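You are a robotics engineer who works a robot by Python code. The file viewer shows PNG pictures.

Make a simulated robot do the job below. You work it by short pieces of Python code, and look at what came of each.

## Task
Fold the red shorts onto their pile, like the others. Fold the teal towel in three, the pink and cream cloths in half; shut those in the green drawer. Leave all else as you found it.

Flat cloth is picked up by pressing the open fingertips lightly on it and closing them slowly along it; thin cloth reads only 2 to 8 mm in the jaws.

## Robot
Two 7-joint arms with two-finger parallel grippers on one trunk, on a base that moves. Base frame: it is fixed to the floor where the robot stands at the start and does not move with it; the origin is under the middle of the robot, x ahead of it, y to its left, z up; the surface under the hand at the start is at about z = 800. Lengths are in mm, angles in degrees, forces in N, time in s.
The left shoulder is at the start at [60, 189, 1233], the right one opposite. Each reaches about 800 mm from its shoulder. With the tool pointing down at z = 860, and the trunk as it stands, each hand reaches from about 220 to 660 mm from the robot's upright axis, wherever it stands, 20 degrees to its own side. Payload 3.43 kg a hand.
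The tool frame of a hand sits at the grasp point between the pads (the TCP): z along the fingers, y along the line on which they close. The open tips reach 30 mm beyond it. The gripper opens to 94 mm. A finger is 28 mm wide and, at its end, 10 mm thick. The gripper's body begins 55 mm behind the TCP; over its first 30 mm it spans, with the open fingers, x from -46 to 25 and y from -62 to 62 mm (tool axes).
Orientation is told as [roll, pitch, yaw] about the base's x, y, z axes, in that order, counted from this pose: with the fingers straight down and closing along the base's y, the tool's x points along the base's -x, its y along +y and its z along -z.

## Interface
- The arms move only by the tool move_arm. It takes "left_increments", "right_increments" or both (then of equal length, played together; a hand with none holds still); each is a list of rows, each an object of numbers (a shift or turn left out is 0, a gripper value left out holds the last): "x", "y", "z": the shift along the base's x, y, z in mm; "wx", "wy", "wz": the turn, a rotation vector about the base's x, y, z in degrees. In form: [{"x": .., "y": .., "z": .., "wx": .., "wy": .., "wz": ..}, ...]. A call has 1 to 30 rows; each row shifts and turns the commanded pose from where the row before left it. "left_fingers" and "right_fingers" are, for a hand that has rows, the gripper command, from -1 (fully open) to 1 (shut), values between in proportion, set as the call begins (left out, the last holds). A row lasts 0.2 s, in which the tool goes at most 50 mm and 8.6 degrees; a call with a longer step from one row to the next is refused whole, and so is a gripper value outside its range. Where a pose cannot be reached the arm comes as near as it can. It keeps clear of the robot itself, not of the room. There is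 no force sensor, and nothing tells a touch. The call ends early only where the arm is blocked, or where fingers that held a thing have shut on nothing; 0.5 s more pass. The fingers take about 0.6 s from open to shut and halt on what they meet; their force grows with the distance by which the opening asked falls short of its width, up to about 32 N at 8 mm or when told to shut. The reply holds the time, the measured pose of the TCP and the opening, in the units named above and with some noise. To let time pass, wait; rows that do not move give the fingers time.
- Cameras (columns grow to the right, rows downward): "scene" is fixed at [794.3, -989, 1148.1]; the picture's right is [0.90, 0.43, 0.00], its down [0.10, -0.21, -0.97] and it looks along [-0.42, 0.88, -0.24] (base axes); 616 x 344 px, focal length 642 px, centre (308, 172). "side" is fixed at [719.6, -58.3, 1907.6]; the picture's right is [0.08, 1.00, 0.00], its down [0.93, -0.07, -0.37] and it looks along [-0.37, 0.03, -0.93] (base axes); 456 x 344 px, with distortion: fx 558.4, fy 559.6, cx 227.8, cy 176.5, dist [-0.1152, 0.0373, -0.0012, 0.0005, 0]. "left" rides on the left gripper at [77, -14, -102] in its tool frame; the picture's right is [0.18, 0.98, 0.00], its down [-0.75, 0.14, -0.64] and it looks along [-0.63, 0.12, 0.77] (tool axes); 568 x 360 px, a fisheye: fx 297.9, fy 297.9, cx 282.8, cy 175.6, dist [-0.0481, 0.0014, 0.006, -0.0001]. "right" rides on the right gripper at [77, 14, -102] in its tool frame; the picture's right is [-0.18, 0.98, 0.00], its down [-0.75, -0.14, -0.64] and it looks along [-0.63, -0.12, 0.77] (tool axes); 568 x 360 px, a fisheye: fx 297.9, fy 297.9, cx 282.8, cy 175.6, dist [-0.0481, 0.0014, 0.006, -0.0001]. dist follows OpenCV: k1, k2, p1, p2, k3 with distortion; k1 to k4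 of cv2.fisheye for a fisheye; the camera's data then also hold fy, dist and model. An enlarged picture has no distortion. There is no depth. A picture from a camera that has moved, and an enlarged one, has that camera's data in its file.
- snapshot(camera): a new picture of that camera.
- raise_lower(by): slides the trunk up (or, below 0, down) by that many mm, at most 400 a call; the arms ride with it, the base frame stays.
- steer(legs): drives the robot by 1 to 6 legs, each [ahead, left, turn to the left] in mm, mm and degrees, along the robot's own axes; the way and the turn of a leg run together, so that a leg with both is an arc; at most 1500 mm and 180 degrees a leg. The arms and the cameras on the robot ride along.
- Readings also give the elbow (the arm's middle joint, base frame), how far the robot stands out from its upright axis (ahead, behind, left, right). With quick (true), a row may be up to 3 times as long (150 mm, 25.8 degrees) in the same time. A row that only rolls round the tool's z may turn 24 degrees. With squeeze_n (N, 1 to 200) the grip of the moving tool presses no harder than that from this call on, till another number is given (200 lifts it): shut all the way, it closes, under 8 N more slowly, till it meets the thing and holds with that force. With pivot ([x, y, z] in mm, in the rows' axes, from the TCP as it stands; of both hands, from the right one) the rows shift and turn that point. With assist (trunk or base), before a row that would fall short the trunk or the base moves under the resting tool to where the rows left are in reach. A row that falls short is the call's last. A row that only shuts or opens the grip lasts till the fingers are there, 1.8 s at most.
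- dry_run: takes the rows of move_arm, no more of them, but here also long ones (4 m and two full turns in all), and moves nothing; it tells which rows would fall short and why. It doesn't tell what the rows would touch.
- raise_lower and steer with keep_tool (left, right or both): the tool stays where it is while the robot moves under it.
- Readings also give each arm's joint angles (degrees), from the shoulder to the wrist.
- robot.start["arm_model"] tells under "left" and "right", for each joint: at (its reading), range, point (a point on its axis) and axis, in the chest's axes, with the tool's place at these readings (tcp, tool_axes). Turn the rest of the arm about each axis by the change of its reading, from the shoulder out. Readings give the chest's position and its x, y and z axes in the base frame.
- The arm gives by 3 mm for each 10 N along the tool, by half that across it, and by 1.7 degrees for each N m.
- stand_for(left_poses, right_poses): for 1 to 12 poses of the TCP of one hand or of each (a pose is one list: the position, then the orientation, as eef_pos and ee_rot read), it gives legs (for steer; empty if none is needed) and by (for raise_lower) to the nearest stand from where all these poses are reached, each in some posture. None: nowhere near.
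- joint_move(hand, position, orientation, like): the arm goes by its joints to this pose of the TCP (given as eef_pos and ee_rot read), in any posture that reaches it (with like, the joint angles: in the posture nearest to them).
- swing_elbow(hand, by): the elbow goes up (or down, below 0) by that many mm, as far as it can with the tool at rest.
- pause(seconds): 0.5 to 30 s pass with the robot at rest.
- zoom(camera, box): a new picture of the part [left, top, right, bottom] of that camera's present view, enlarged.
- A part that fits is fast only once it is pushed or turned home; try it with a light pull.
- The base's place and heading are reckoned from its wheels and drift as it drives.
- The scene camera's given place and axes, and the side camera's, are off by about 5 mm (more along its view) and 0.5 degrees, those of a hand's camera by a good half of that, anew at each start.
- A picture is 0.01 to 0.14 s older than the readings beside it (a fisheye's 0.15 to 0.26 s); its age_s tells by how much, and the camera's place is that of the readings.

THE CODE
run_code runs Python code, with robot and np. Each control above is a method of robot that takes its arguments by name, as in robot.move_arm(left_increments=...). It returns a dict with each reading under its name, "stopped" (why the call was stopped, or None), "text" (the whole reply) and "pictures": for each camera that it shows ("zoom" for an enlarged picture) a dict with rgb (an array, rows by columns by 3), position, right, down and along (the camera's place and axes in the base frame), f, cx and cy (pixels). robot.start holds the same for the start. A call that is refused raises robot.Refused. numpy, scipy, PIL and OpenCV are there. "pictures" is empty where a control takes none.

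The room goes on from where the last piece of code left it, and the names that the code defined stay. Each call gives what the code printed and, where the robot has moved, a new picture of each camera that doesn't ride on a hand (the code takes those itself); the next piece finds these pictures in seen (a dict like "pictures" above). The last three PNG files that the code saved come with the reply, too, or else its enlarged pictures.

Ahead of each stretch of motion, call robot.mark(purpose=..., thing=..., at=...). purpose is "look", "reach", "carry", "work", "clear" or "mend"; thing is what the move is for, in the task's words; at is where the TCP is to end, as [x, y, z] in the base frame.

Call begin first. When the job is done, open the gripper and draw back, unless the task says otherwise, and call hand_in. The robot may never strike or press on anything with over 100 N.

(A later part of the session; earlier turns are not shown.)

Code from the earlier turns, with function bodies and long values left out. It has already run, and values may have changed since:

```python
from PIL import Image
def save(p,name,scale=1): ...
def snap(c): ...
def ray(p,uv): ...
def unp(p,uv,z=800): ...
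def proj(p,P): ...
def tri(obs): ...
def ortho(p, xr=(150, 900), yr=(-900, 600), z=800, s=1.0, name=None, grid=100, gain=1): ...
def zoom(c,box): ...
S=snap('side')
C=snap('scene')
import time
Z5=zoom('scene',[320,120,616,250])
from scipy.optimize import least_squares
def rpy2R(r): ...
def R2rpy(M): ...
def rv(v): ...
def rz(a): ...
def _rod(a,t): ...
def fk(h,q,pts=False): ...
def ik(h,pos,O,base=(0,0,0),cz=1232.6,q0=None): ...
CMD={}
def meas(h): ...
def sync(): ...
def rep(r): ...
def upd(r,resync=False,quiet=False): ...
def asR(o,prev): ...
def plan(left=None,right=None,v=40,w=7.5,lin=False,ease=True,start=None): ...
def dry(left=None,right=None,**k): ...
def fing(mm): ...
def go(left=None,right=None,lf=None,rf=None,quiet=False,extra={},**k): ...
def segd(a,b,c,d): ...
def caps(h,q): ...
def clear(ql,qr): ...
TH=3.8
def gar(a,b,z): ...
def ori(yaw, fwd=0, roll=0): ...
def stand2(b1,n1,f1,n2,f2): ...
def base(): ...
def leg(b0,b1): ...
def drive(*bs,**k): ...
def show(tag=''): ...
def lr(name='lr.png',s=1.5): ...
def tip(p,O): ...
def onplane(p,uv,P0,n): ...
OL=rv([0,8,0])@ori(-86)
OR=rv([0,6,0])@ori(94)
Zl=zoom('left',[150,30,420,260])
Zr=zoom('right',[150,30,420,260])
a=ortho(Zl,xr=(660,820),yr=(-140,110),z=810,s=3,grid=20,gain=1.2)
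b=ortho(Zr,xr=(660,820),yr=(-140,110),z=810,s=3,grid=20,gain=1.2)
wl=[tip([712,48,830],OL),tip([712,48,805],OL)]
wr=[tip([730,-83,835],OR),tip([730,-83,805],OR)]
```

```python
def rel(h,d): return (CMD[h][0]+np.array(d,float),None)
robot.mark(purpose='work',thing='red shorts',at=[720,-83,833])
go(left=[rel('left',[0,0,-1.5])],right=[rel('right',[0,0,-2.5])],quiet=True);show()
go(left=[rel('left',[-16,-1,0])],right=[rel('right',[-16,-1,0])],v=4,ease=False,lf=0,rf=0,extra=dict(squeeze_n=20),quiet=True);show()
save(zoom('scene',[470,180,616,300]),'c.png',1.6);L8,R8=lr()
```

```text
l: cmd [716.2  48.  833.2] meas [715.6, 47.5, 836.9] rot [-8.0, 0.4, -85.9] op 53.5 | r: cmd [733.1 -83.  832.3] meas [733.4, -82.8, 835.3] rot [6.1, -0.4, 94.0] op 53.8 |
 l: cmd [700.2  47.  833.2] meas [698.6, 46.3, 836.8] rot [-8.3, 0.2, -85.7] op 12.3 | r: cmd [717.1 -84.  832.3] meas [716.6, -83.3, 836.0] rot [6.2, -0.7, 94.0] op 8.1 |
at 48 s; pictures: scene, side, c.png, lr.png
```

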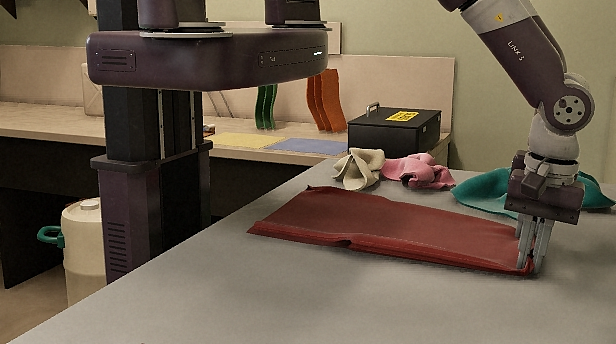

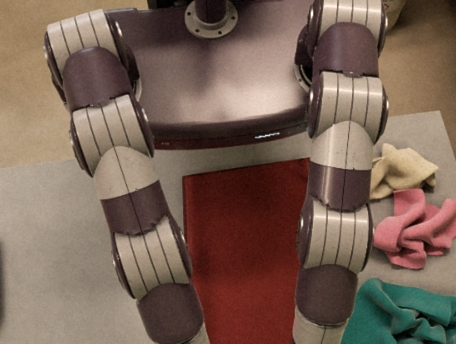

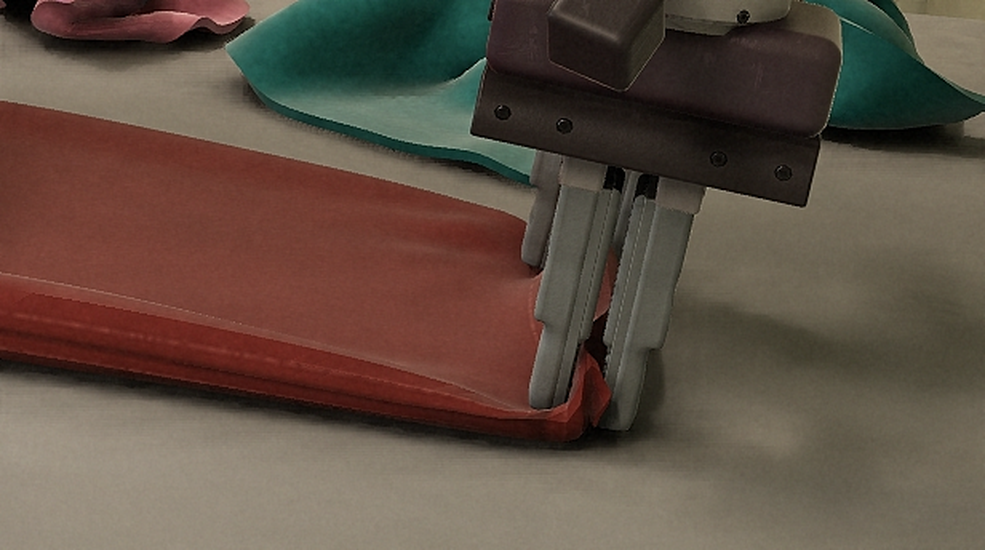

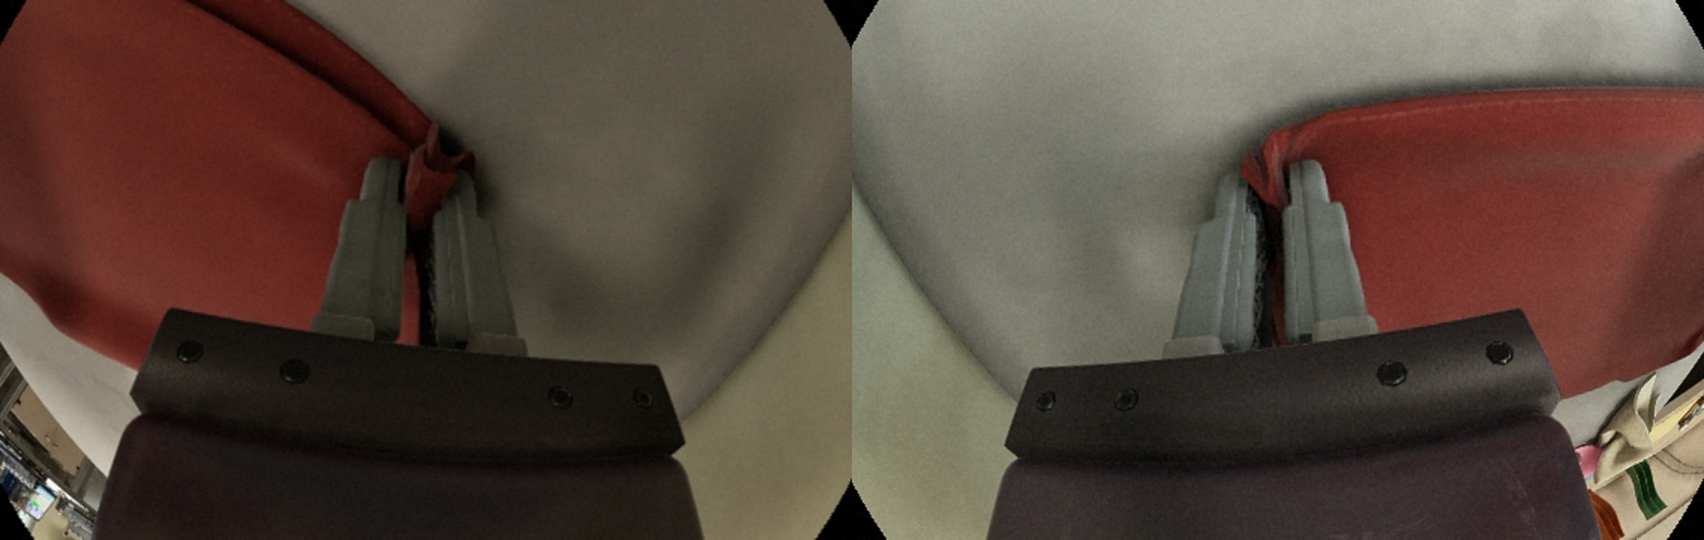

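```python
PH=10.5;PC=np.array([617,-777.])
def pil(u,v,z): w=rz(PH)@[u,v,0];return np.array([PC[0]+w[0],PC[1]+w[1],z])
def hang(h,hd,tilt): return rz(hd)@rv([0,-tilt,0])@ori(-90 if h=='left' else 90)
bP=(-60,-720,4)
for cz in(1232,1320,1400):
  for u,z,tl in((-215,1305,45),(-200,1280,45),(10,1090,45),(-100,960,45),(-225,860,50)):
    ql,el=ik('left',*tip(pil(u,152,z-10),hang('left',PH,tl)),bP,cz);qr,er=ik('right',*tip(pil(u,22,z),hang('right',PH,tl)),bP,cz)
    print(cz,u,z,round(el),round(er),ql,qr,np.round(clear(ql,qr)))
```

```text
1232 -215 1305 0 0 [-40.9  -4.2   4.7 115.7 -50.7  42.2 -10.2] [-15.5 -11.    0.9 124.4 -17.1  22.  -67.7] [ 20. 263.]
1232 -200 1280 0 0 [-38.8  -2.2   7.6 115.7 -55.1  37.7  -5.8] [-15.   -7.5   2.6 124.9 -21.4  16.5 -63.3] [ 20. 256.]
1232 10 1090 0 0 [-20.1  30.5  36.5  64.8 -71.1  19.5  -0.5] [-11.1  30.5  31.7  70.3 -50.6   4.2 -36.2] [ 20. 256.]
1232 -100 960 0 0 [ -27.8   21.2   70.9   60.6 -115.9   26.2   54.2] [-12.6  34.2  38.   93.8   8.3 -31.  -92.8] [ 20. 152.]
1232 -225 860 0 0 [-44.8  61.5  29.3 103.2  44.  -59.3 -77.4] [-16.6  48.   51.8  99.4   8.2 -68.8 -86.4] [ 2. 53.]
1320 -215 1305 0 0 [-41.   -2.7  16.7 120.2 -71.4  33.3  15.8] [-15.5 -12.1  17.4 127.9 -70.4   6.7 -13.3] [ 20. 201.]
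1320 -200 1280 0 0 [-38.8  -0.7  21.6 117.4 -78.8  30.8  22.6] [-15.  -15.6  32.9 118.4 -91.8   6.    7.9] [ 20. 194.]
1320 10 1090 0 0 [-20.1  35.9  53.4  46.8 -83.4  18.6  12.6] [-11.1  30.7  62.3  39.8 -53.9   4.  -32.8] [ 20. 207.]
1320 -100 960 0 0 [ -27.8   38.2   75.5   42.7 -122.3   28.1   61.3] [-12.6  54.1  31.4  89.    6.7 -39.4 -90.9] [ 20. 119.]
1320 -225 860 0 0 [-44.9  79.3  27.2  87.5  44.  -59.4 -77.3] [-16.6  68.6  48.1  83.8   8.2 -70.1 -86.2] [ 2. 64.]
1400 -215 1305 0 0 [-41.   -0.1  32.3 116.9 -95.   31.5  43.5] [ -15.5  -10.6   35.5  124.6 -155.3   15.3   72.6] [ 20. 144.]
1400 -200 1280 0 0 [ -38.8    3.4   36.   113.1 -102.6   31.    50.3] [-15.    8.8  16.3 134.1  14.5 -24.5 -97.2] [ 20. 137.]
1400 10 1090 0 0 [-20.1  48.7  57.5  33.2 -93.   18.5  22.7] [-11.1  63.1  12.2  77.2  10.8 -17.6 -97. ] [ 20. 165.]
1400 -100 960 0 0 [ -27.8   59.5   68.3   31.3 -126.4   29.6   66.1] [-12.6  70.2  29.5  77.2   6.5 -41.7 -90.5] [20. 95.]
1400 -225 860 0 0 [-44.9  97.9  20.4  72.1  45.6 -56.8 -80.3] [-16.6  88.6  39.6  69.6   8.3 -67.5 -86.6] [17. 60.]
at 48 s; pictures: none, as the robot has not moved
```

```python
def two(x,z,hd,tl,y0=None):
    pr=np.array([x,-83-(713-x)*np.tan(np.radians(TH)) if y0 is None else y0,z]);pl=pr+rz(hd)@[0,129.5,-10]
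    return tip(pl,hang('left',hd,tl)),tip(pr,hang('right',hd,tl))
a=two(690,900,4,5);b=two(650,1050,4,15)
a=(tip(np.array([675,45,898]),hang('left',4,5)),a[1])
wl=[a[0],b[0]];wr=[a[1],b[1]]
c=two(620,1305,4,30)
r=dry(left=wl+[c[0]],right=wr+[c[1]])
robot.mark(purpose='carry',thing='red shorts',at=pil(-225,22,880).tolist())
go(left=wl,right=wr,v=35,lf=0,rf=0,extra=dict(squeeze_n=200))
L8,R8=lr();save(snap('scene'),'c.png',2)
```

```text
14 rows: every row is in reach
t 50.0 stop None base [180.2, -41.6, 2.0] cz 1232.2
  left [632.5, 41.0, 1069.5] [14.6, -0.4, -86.0] open 7.6 q [-19.5, 17.7, 27.2, 100.5, -13.9, 21.4, -55.8]
  right [642.9, -87.9, 1079.6] [-14.7, -0.1, 94.2] open 6.2 q [-19.4, 21.0, 19.8, 103.4, -11.3, 22.0, -63.0]
at 51 s; pictures: scene, side, lr.png, c.png
```

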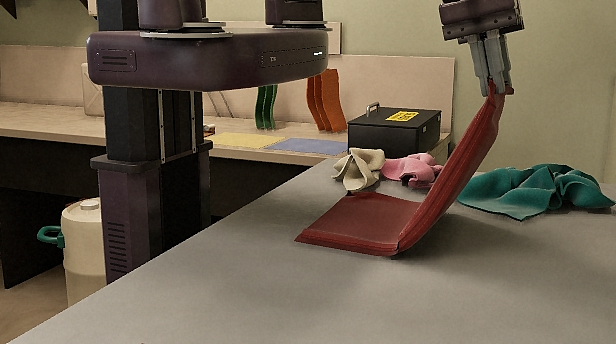

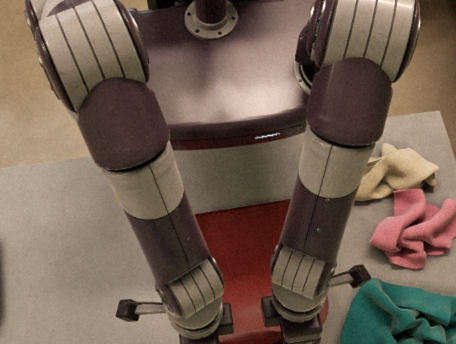

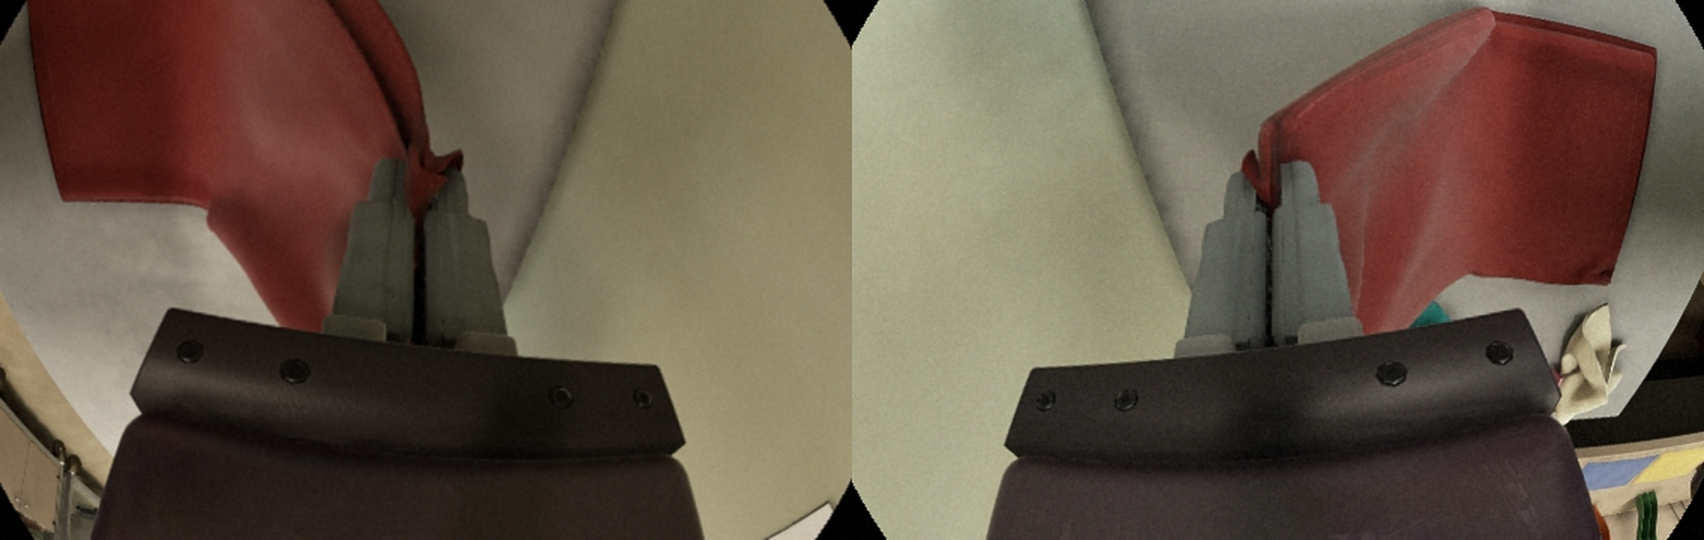

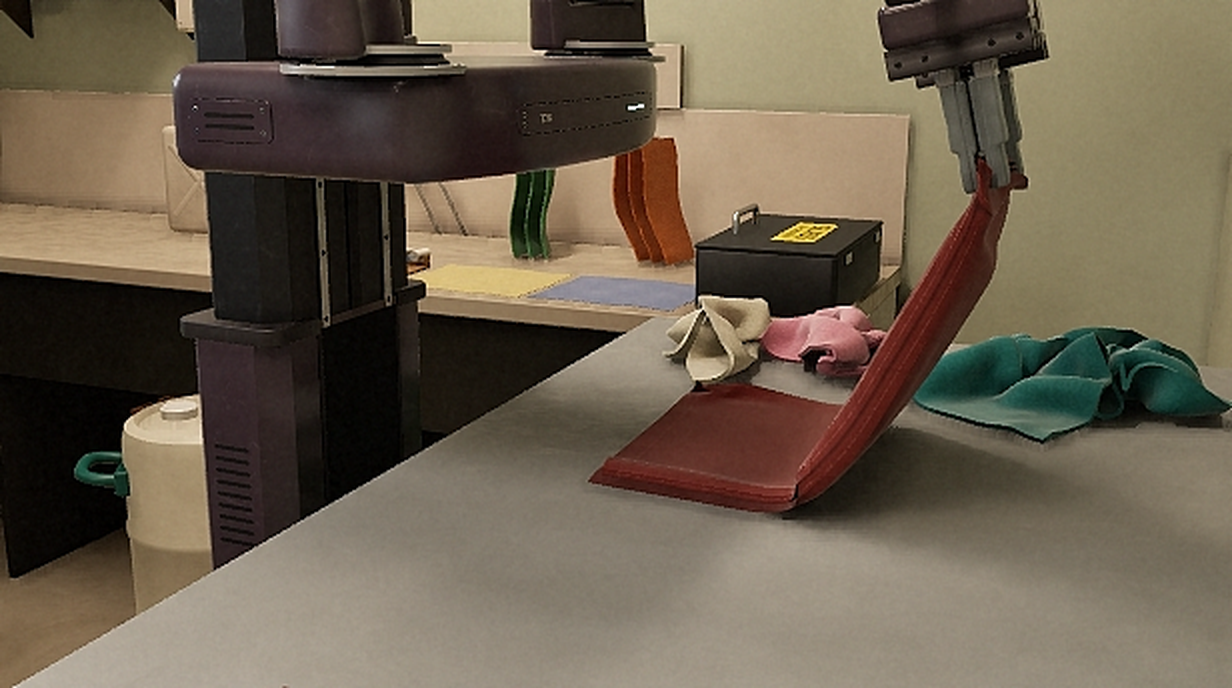

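```python
c=two(636,1305,8.5,28,y0=-125)
m=two(635,1200,5,22,y0=-95)
r=dry(left=[m[0],c[0]],right=[m[1],c[1]],v=30)
if 'every row' in r['text']:
    go(left=[m[0],c[0]],right=[m[1],c[1]],v=30)
    L8,R8=lr();save(snap('scene'),'c.png',2)
```

```text
10 rows: every row is in reach
t 53.2 stop None base [180.2, -41.6, 2.0] cz 1232.0
  left [602.3, 0.2, 1322.7] [27.5, -0.1, -81.3] open 7.3 q [-32.3, -2.1, 10.8, 96.5, -21.0, 54.5, -41.6]
  right [622.5, -127.1, 1331.6] [-27.9, -0.1, 98.5] open 5.9 q [-15.0, -3.6, 4.6, 103.8, -5.2, 47.6, -79.2]
at 56 s; pictures: scene, side, lr.png, c.png
```

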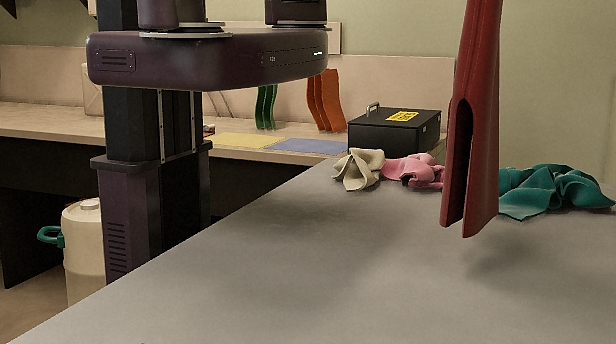

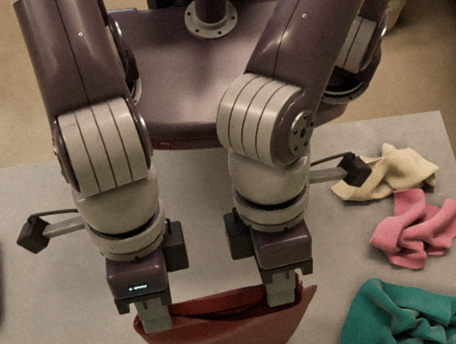

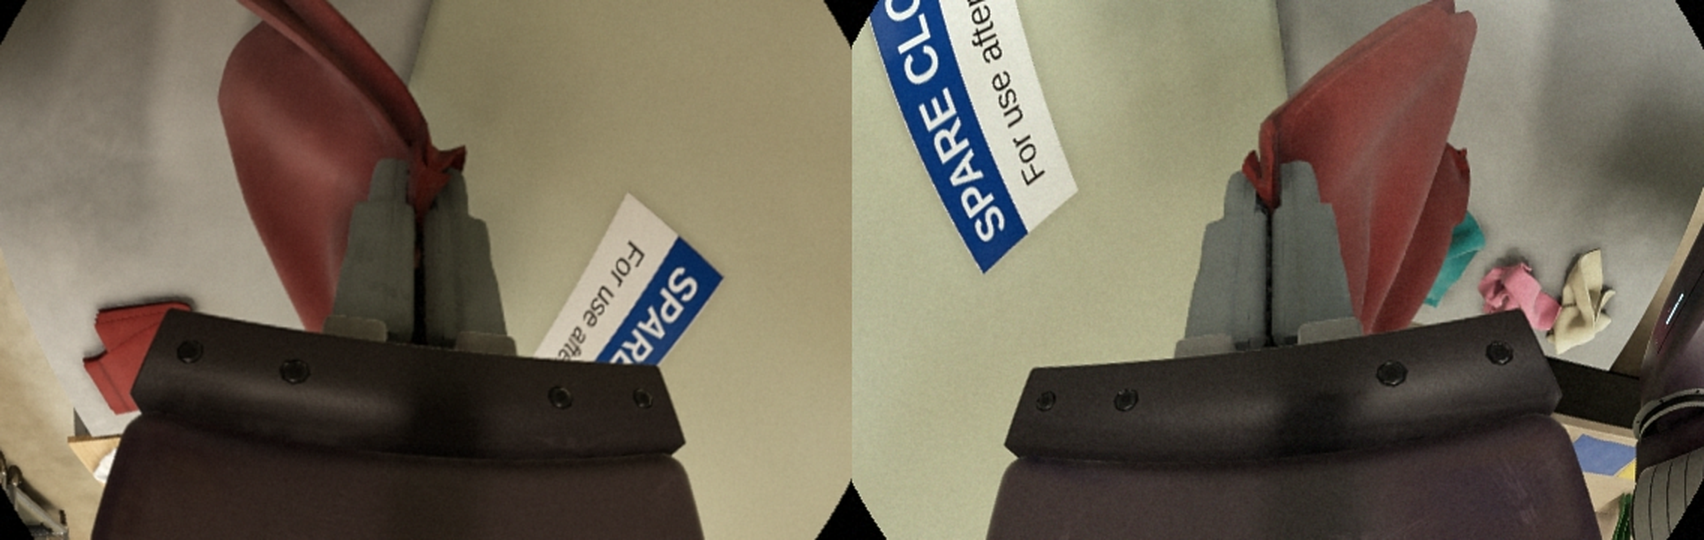

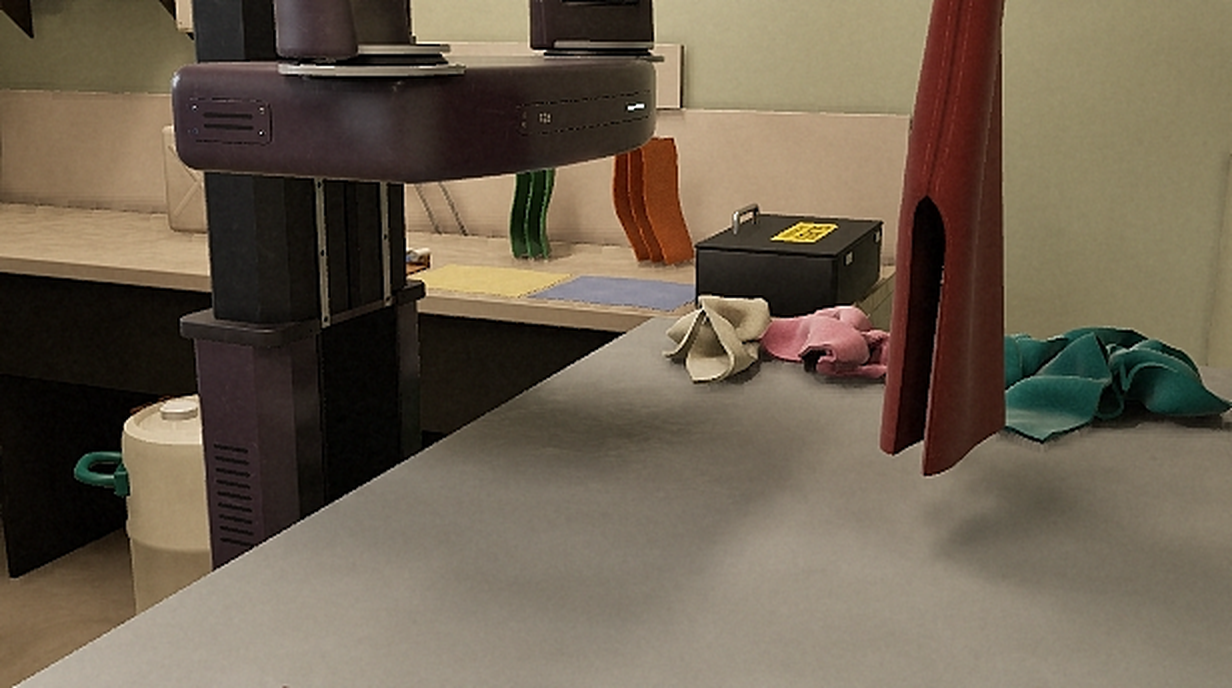

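```python
Zc=zoom('scene',[420,150,530,260]);save(Zc,'z1.png',1.6)
Zr=zoom('right',[150,0,568,200]);save(Zr,'z2.png',1.8)
Zl=zoom('left',[0,0,400,200]);save(Zl,'z3.png',1.8)
```

```text
at 58 s; pictures: z1.png, z2.png, z3.png
```

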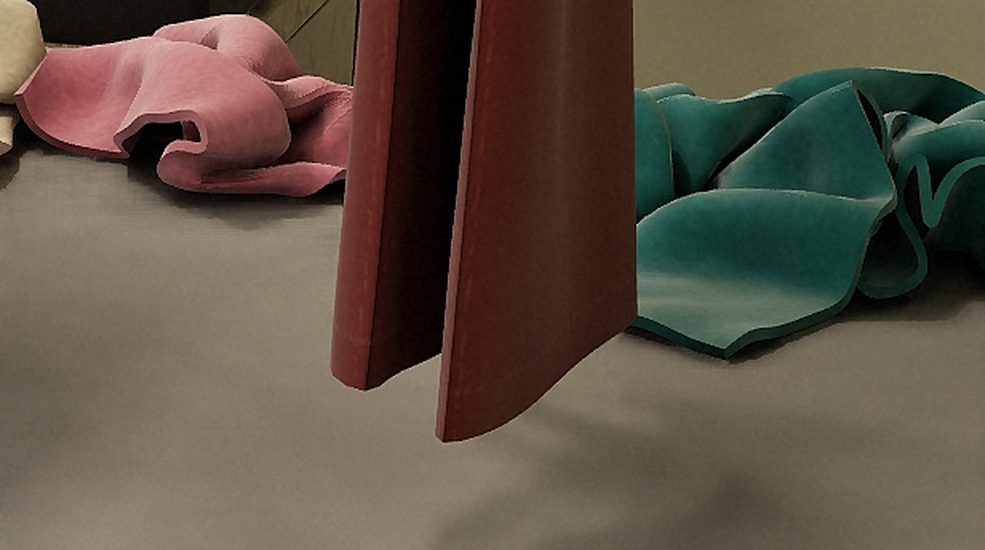

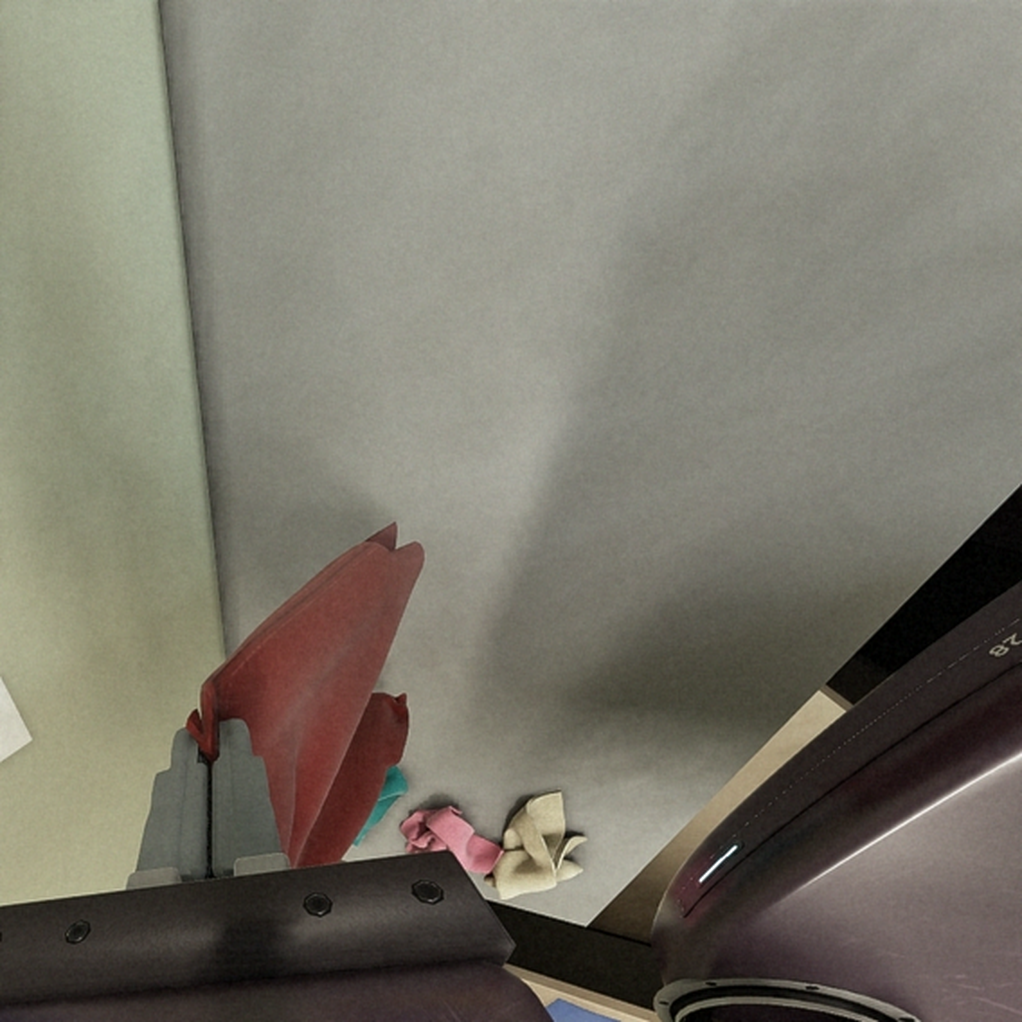

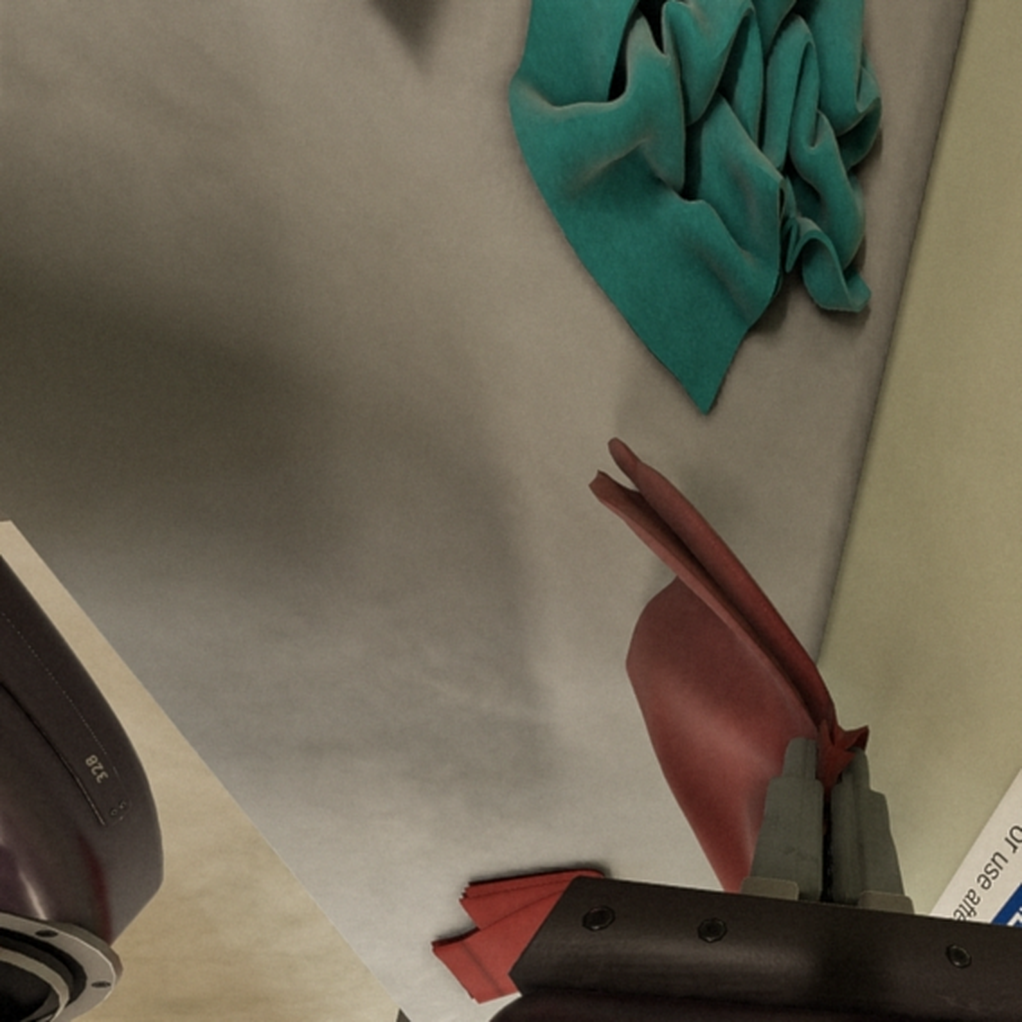

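```python
def fitcam(obs):
    def ap(p,x):
        Q=rv(x[:3]);q=dict(p);q['position']=np.array(p['position'])+x[3:]
        for k in('right','down','along'): q[k]=Q@np.array(p[k])
        return q
    def f(x):
        e=[np.cross(ray(ap(p,x),uv)[0],np.array(P)-ap(p,x)['position'])/3 for p,uv,P in obs]
        return np.r_[np.concatenate(e),x[:3]/0.6,x[3:]/6]
    r=least_squares(f,np.zeros(6));print(np.round(r.x,2).tolist(),np.round(np.linalg.norm(r.fun[:-6].reshape(-1,3),axis=1)*3,1));return r.x,ap
obsC=[(C,(262/2.5,796/2.5),(290,-473,806)),(C,(762/2.5,467/2.5),(253,160,806)),(C,(861/2.5,635/2.5),(461,-141,804)),(C,(609/2.5,577/2.5),(271,-121,805)),(Z5,(838/2,492/2),(682,143,804)),(C,(1256/2.5,688/2.5),(697,-130,805))]
xC,ap=fitcam(obsC)
obsS=[(S,(20,194),(290,-473,806)),(S,(177,262),(461,-141,804)),(S,(313.5,155),(253,160,806)),(S,(183,172.5),(271,-121,805))]
xS,_=fitcam(obsS)
_snap0,_zoom0=snap,zoom
def fixp(c,p): return ap(p,xC) if c=='scene' else ap(p,xS) if c=='side' else p
def snap(c): return fixp(c,robot.snapshot(camera=c)['pictures'][c])
def zoom(c,box): return fixp(c,robot.zoom(camera=c,box=box)['pictures']['zoom'])
Zc=fixp('scene',Zc)
print('inner far leg',tri([(Zc,(440/1.6,441/1.6)),(Zr,(394/1.8,522/1.8))]))
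print('inner near leg',tri([(Zc,(368/1.6,389/1.6)),(Zr,(415/1.8,541/1.8))]))
print('outer near',tri([(Zl,(597/1.8,472/1.8)),(Zr,(404/1.8,694/1.8))]))
print('outer far',tri([(Zl,(614/1.8,438/1.8)),(Zc,(636/1.6,318/1.6))]))
print([meas(h)[0]+30*meas(h)[1][:,2] for h in('left','right')])
```

```text
[0.06, -0.34, -0.59, 4.73, -5.64, 4.95] [3.2 3.3 2.7 2.2 1.2 4.8]
[-0.19, -0.07, -0.1, 0.08, 0.54, -0.51] [1.8 2.4 1.4 1.2]
inner far leg (array([ 640.6, -138.8,  854.1]), [1.8112447736280555, 1.811244773627999])
inner near leg (array([ 614.7, -122.2,  860.3]), [0.21088654494309764, 0.21088654494309006])
outer near (array([572.3,  55.6, 859.9]), [5.233719816258782, 5.233719816258791])
outer far (array([621.4,  91.4, 821.9]), [36.9398830165275, 36.939883016527524])
[array([ 616. ,    2.2, 1296.1]), array([ 636.4, -125. , 1305.1])]
at 58 s; pictures: none, as the robot has not moved
```

```python
print(unp(Zl,[[597/1.8,472/1.8],[614/1.8,438/1.8],[627/1.8,665/1.8],[680/1.8,578/1.8]],857))
print(unp(Zr,[[404/1.8,694/1.8],[408/1.8,720/1.8],[375/1.8,692/1.8]],857))
Zs=zoom('side',[100,260,340,344]);save(Zs,'z1.png',2.4)
Zl=zoom('left',[170,0,300,130]);save(Zl,'z2.png',1.8)
Zr=zoom('right',[330,0,450,200]);save(Zr,'z3.png',1.8)
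```

```text
[[ 567.3   54.9  857. ]
 [ 581.4   84.5  857. ]
 [ 595.9 -122.6  857. ]
 [ 649.   -12.6  857. ]]
[[577.5  57.7 857. ]
 [561.4  96.1 857. ]
 [616.2  61.9 857. ]]
at 58 s; pictures: z1.png, z2.png, z3.png
```

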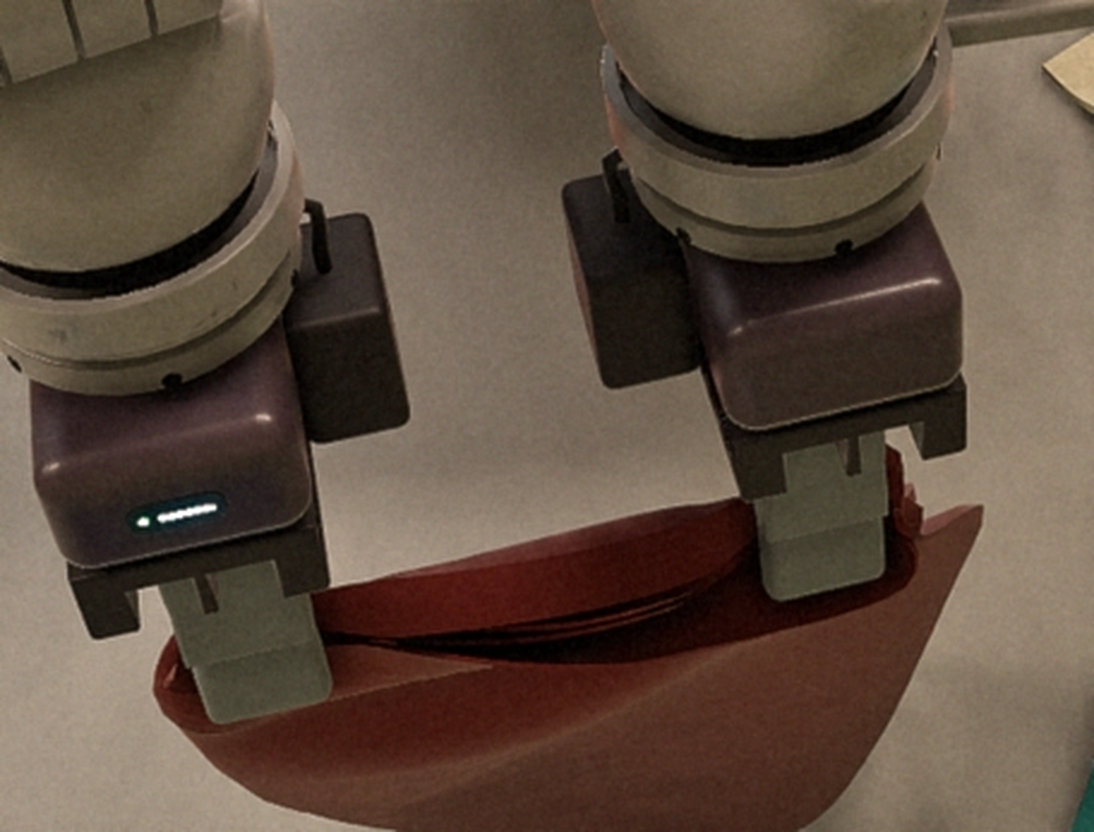

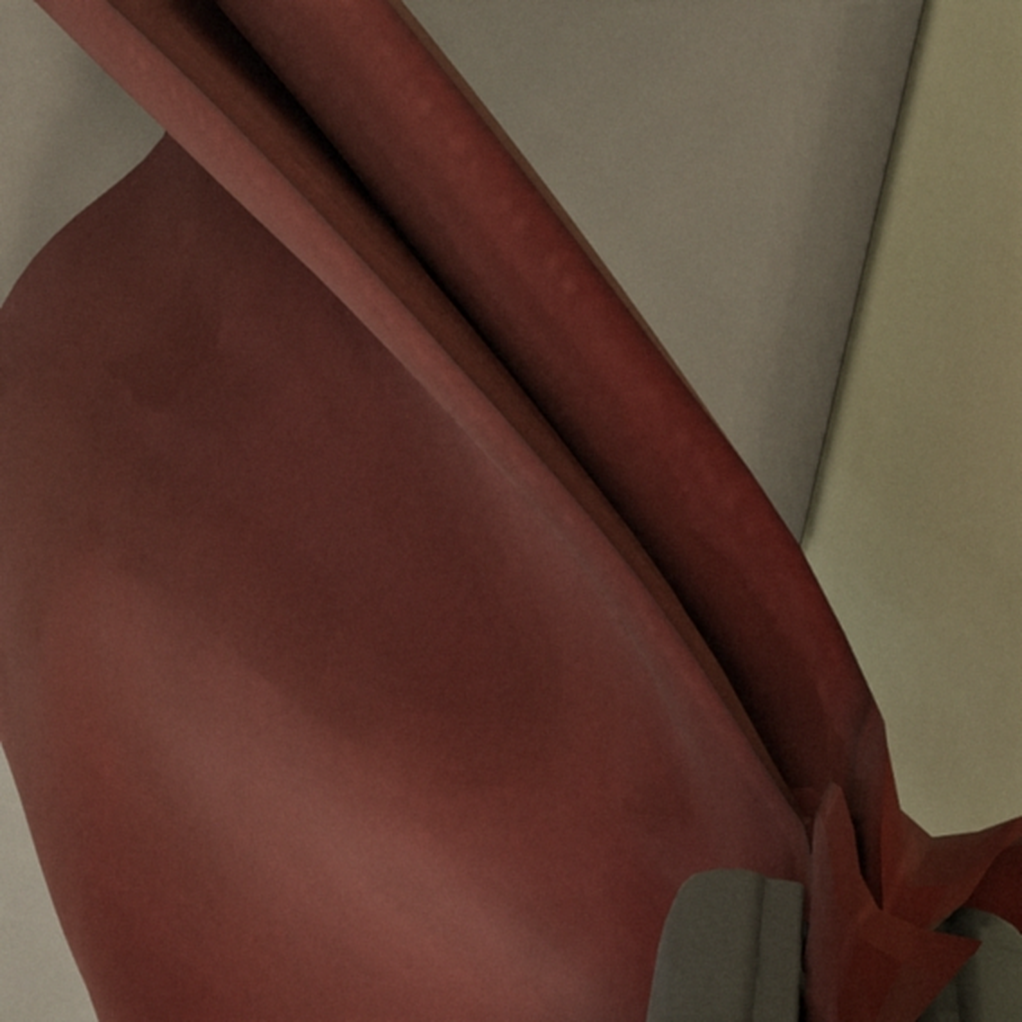

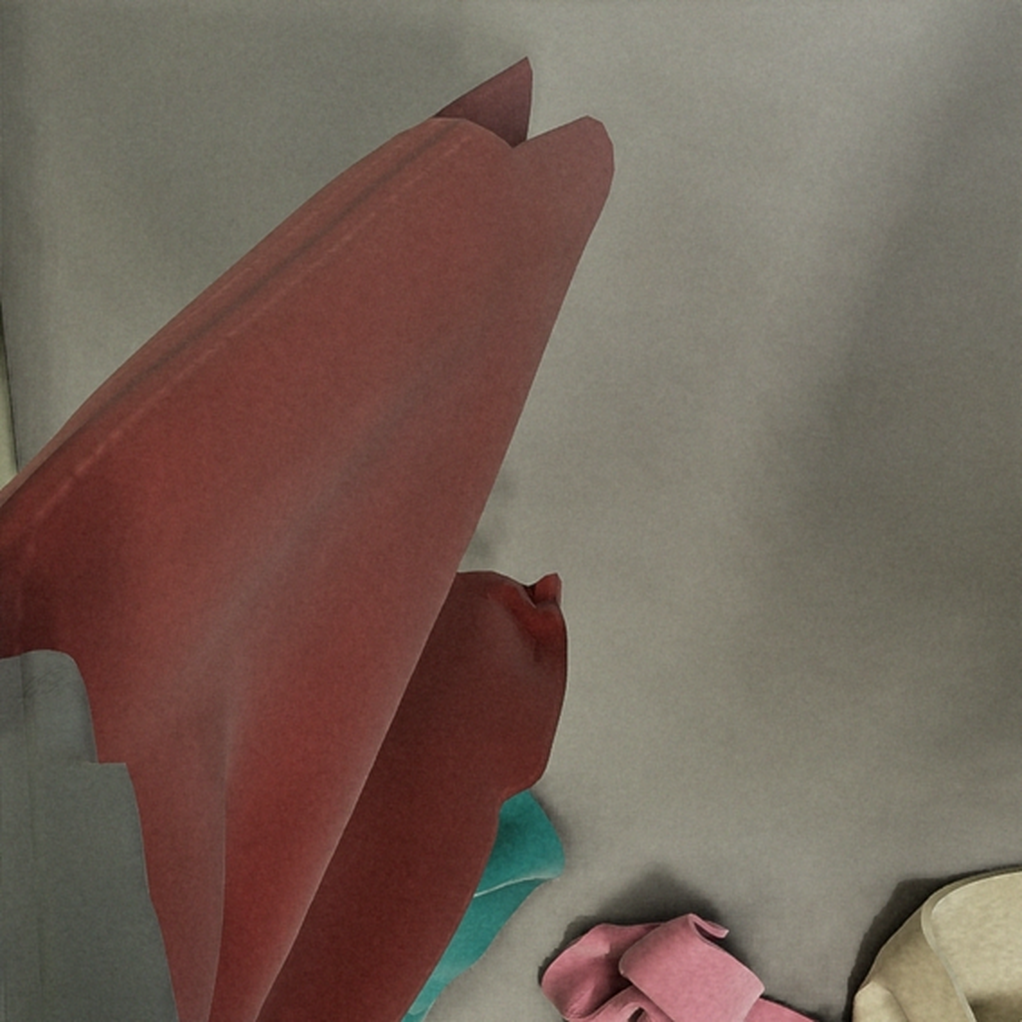

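```python
drive((-75,-722,4))
time.sleep(2)
L9,R9=lr()
Zl=zoom('left',[0,0,400,200]);Zr=zoom('right',[150,0,568,200])
a=ortho(Zl,xr=(200,700),yr=(-950,-450),z=829,s=1.6,grid=50,gain=1.2);b=ortho(Zr,xr=(200,700),yr=(-950,-450),z=829,s=1.6,grid=50,gain=1.2)
Image.fromarray(np.hstack([a,b])).save('o.png')
def tp(h): p,O=meas(h);return p+30*O[:,2]
def topil(p): return np.r_[(rz(-PH)@np.r_[np.array(p[:2])-PC,0])[:2],p[2]]
print(tp('left'),tp('right'),topil(tp('left')),topil(tp('right')))
```

```text
legs [[-290.5, -666.1, 2.0]]
t 61.9 stop None base [-87.7, -698.8, 2.3] cz 1232.0
  left [338.9, -654.2, 1322.2] [27.8, -0.1, -81.0] open 7.3 q [-32.4, -2.2, 10.9, 96.7, -21.3, 54.3, -41.3]
  right [359.8, -781.4, 1332.4] [-27.9, 0.0, 98.9] open 5.9 q [-15.0, -3.7, 4.5, 103.8, -5.2, 47.7, -79.2]
[ 352.7 -652.1 1295.7] [ 373.7 -779.2 1305.9] [-237.1  171.  1295.7] [-239.7   42.2 1305.9]
at 65 s; pictures: scene, side, lr.png, o.png
```

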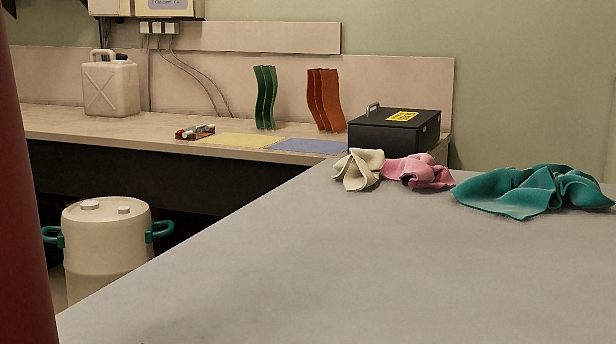

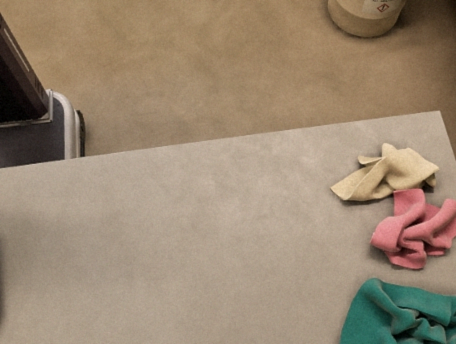

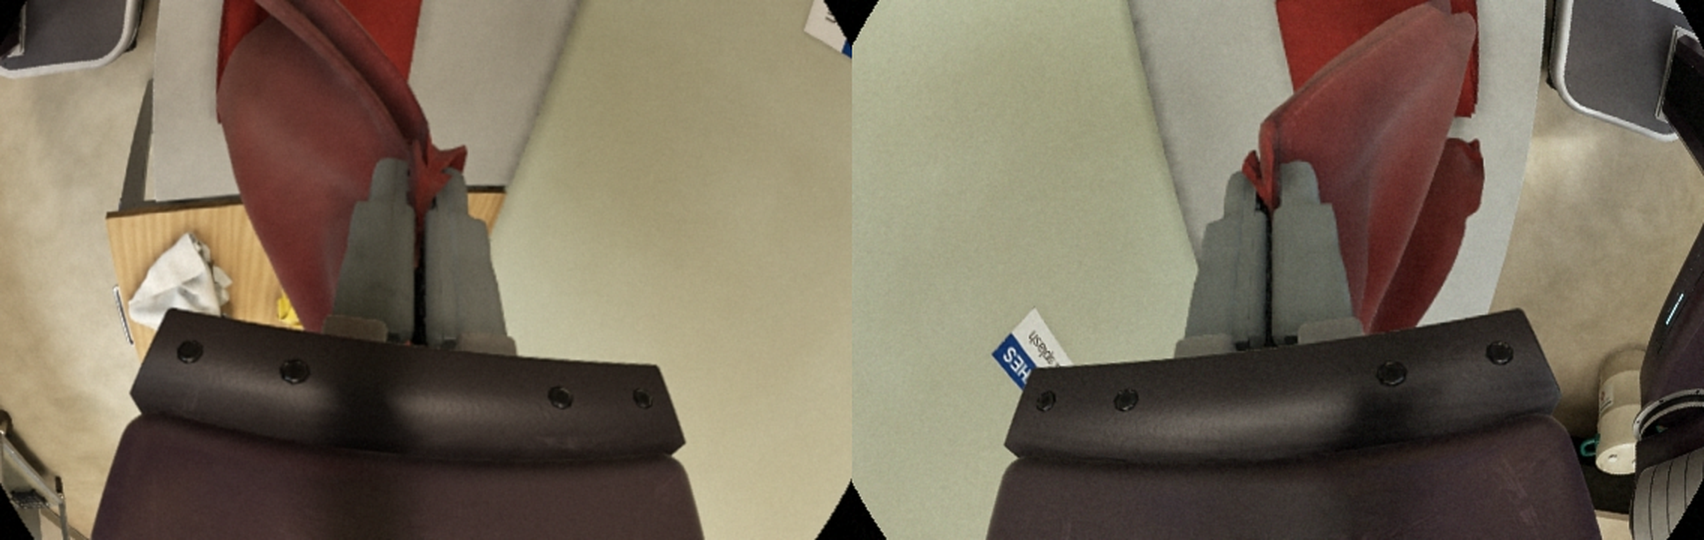

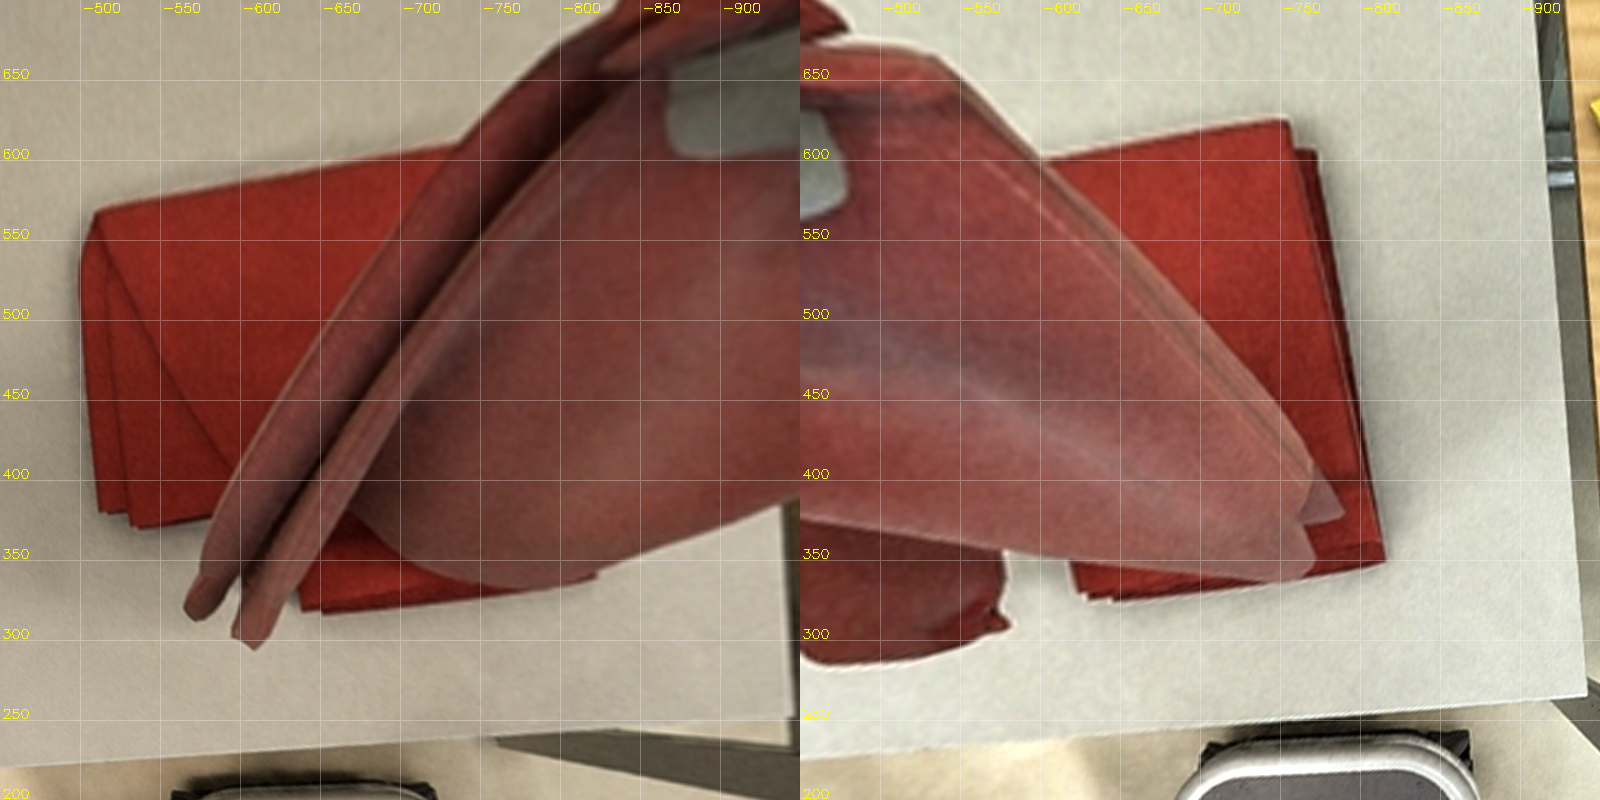

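```python
PC=np.array([621,-763.])
def pp(u,z,tl,v=24,dz=-10,du=0): return tip(pil(u+du,v+129.5,z+dz),hang('left',PH,tl)),tip(pil(u,v,z),hang('right',PH,tl))
def both(W): return dict(left=[w[0] for w in W],right=[w[1] for w in W])
W=[pp(-222,1286,29),pp(-165,1264,30),pp(-95,1208,32)]
W2=[pp(-30,1146,34),pp(25,1092,36)]
W3=[pp(-20,1040,36),pp(-110,950,38),pp(-180,890,42,dz=-3,du=6),pp(-226,862,45,dz=0,du=10)]
r=dry(**both(W+W2+W3),v=30)
```

```text
25 rows: right hand would fall short: row 21, 24 (row 21: joint 3 at its end (1 is at the shoulder); short by 25.0 mm and 1.0 degrees; another posture of the arm reaches the last pose; with assist the robot looks for a place from which the rows are in reach)
at 65 s; pictures: scene, side
```

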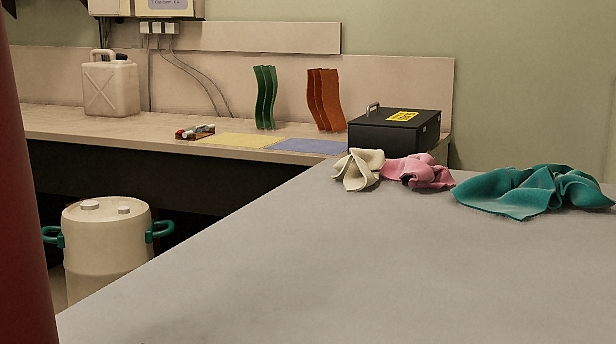

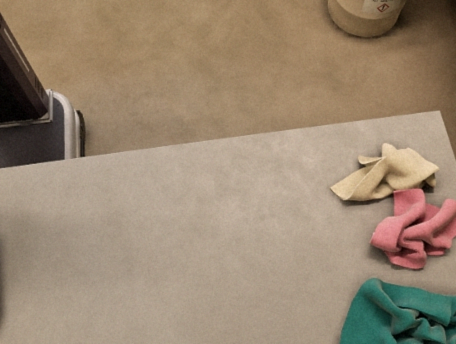

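```python
go(**both(W),v=22)
def two_o(z=835,s=1.6,xr=(200,700),yr=(-950,-450),name='o.png',bl=[0,0,400,200],br=[150,0,568,200],gain=1.2):
    Zl=zoom('left',bl);Zr=zoom('right',br)
    a=ortho(Zl,xr=xr,yr=yr,z=z,s=s,grid=50,gain=gain);b=ortho(Zr,xr=xr,yr=yr,z=z,s=s,grid=50,gain=gain)
    Image.fromarray(np.hstack([a,b])).save(name);return Zl,Zr
Zl,Zr=two_o()
Image.fromarray(np.hstack([Zl['rgb'],Zr['rgb']])).resize((1704,852),Image.LANCZOS).save('z.png')
```

```text
t 67.8 stop None base [-87.6, -698.7, 2.3] cz 1232.1
  left [483.4, -633.6, 1224.0] [32.2, 0.2, -79.6] open 7.3 q [-21.9, 20.7, 14.8, 81.2, -26.4, 37.5, -42.5]
  right [507.3, -760.6, 1233.2] [-32.1, 0.1, 100.3] open 5.9 q [-11.9, 22.6, 8.7, 84.9, -4.0, 31.7, -83.4]
at 69 s; pictures: scene, side, o.png, z.png
```

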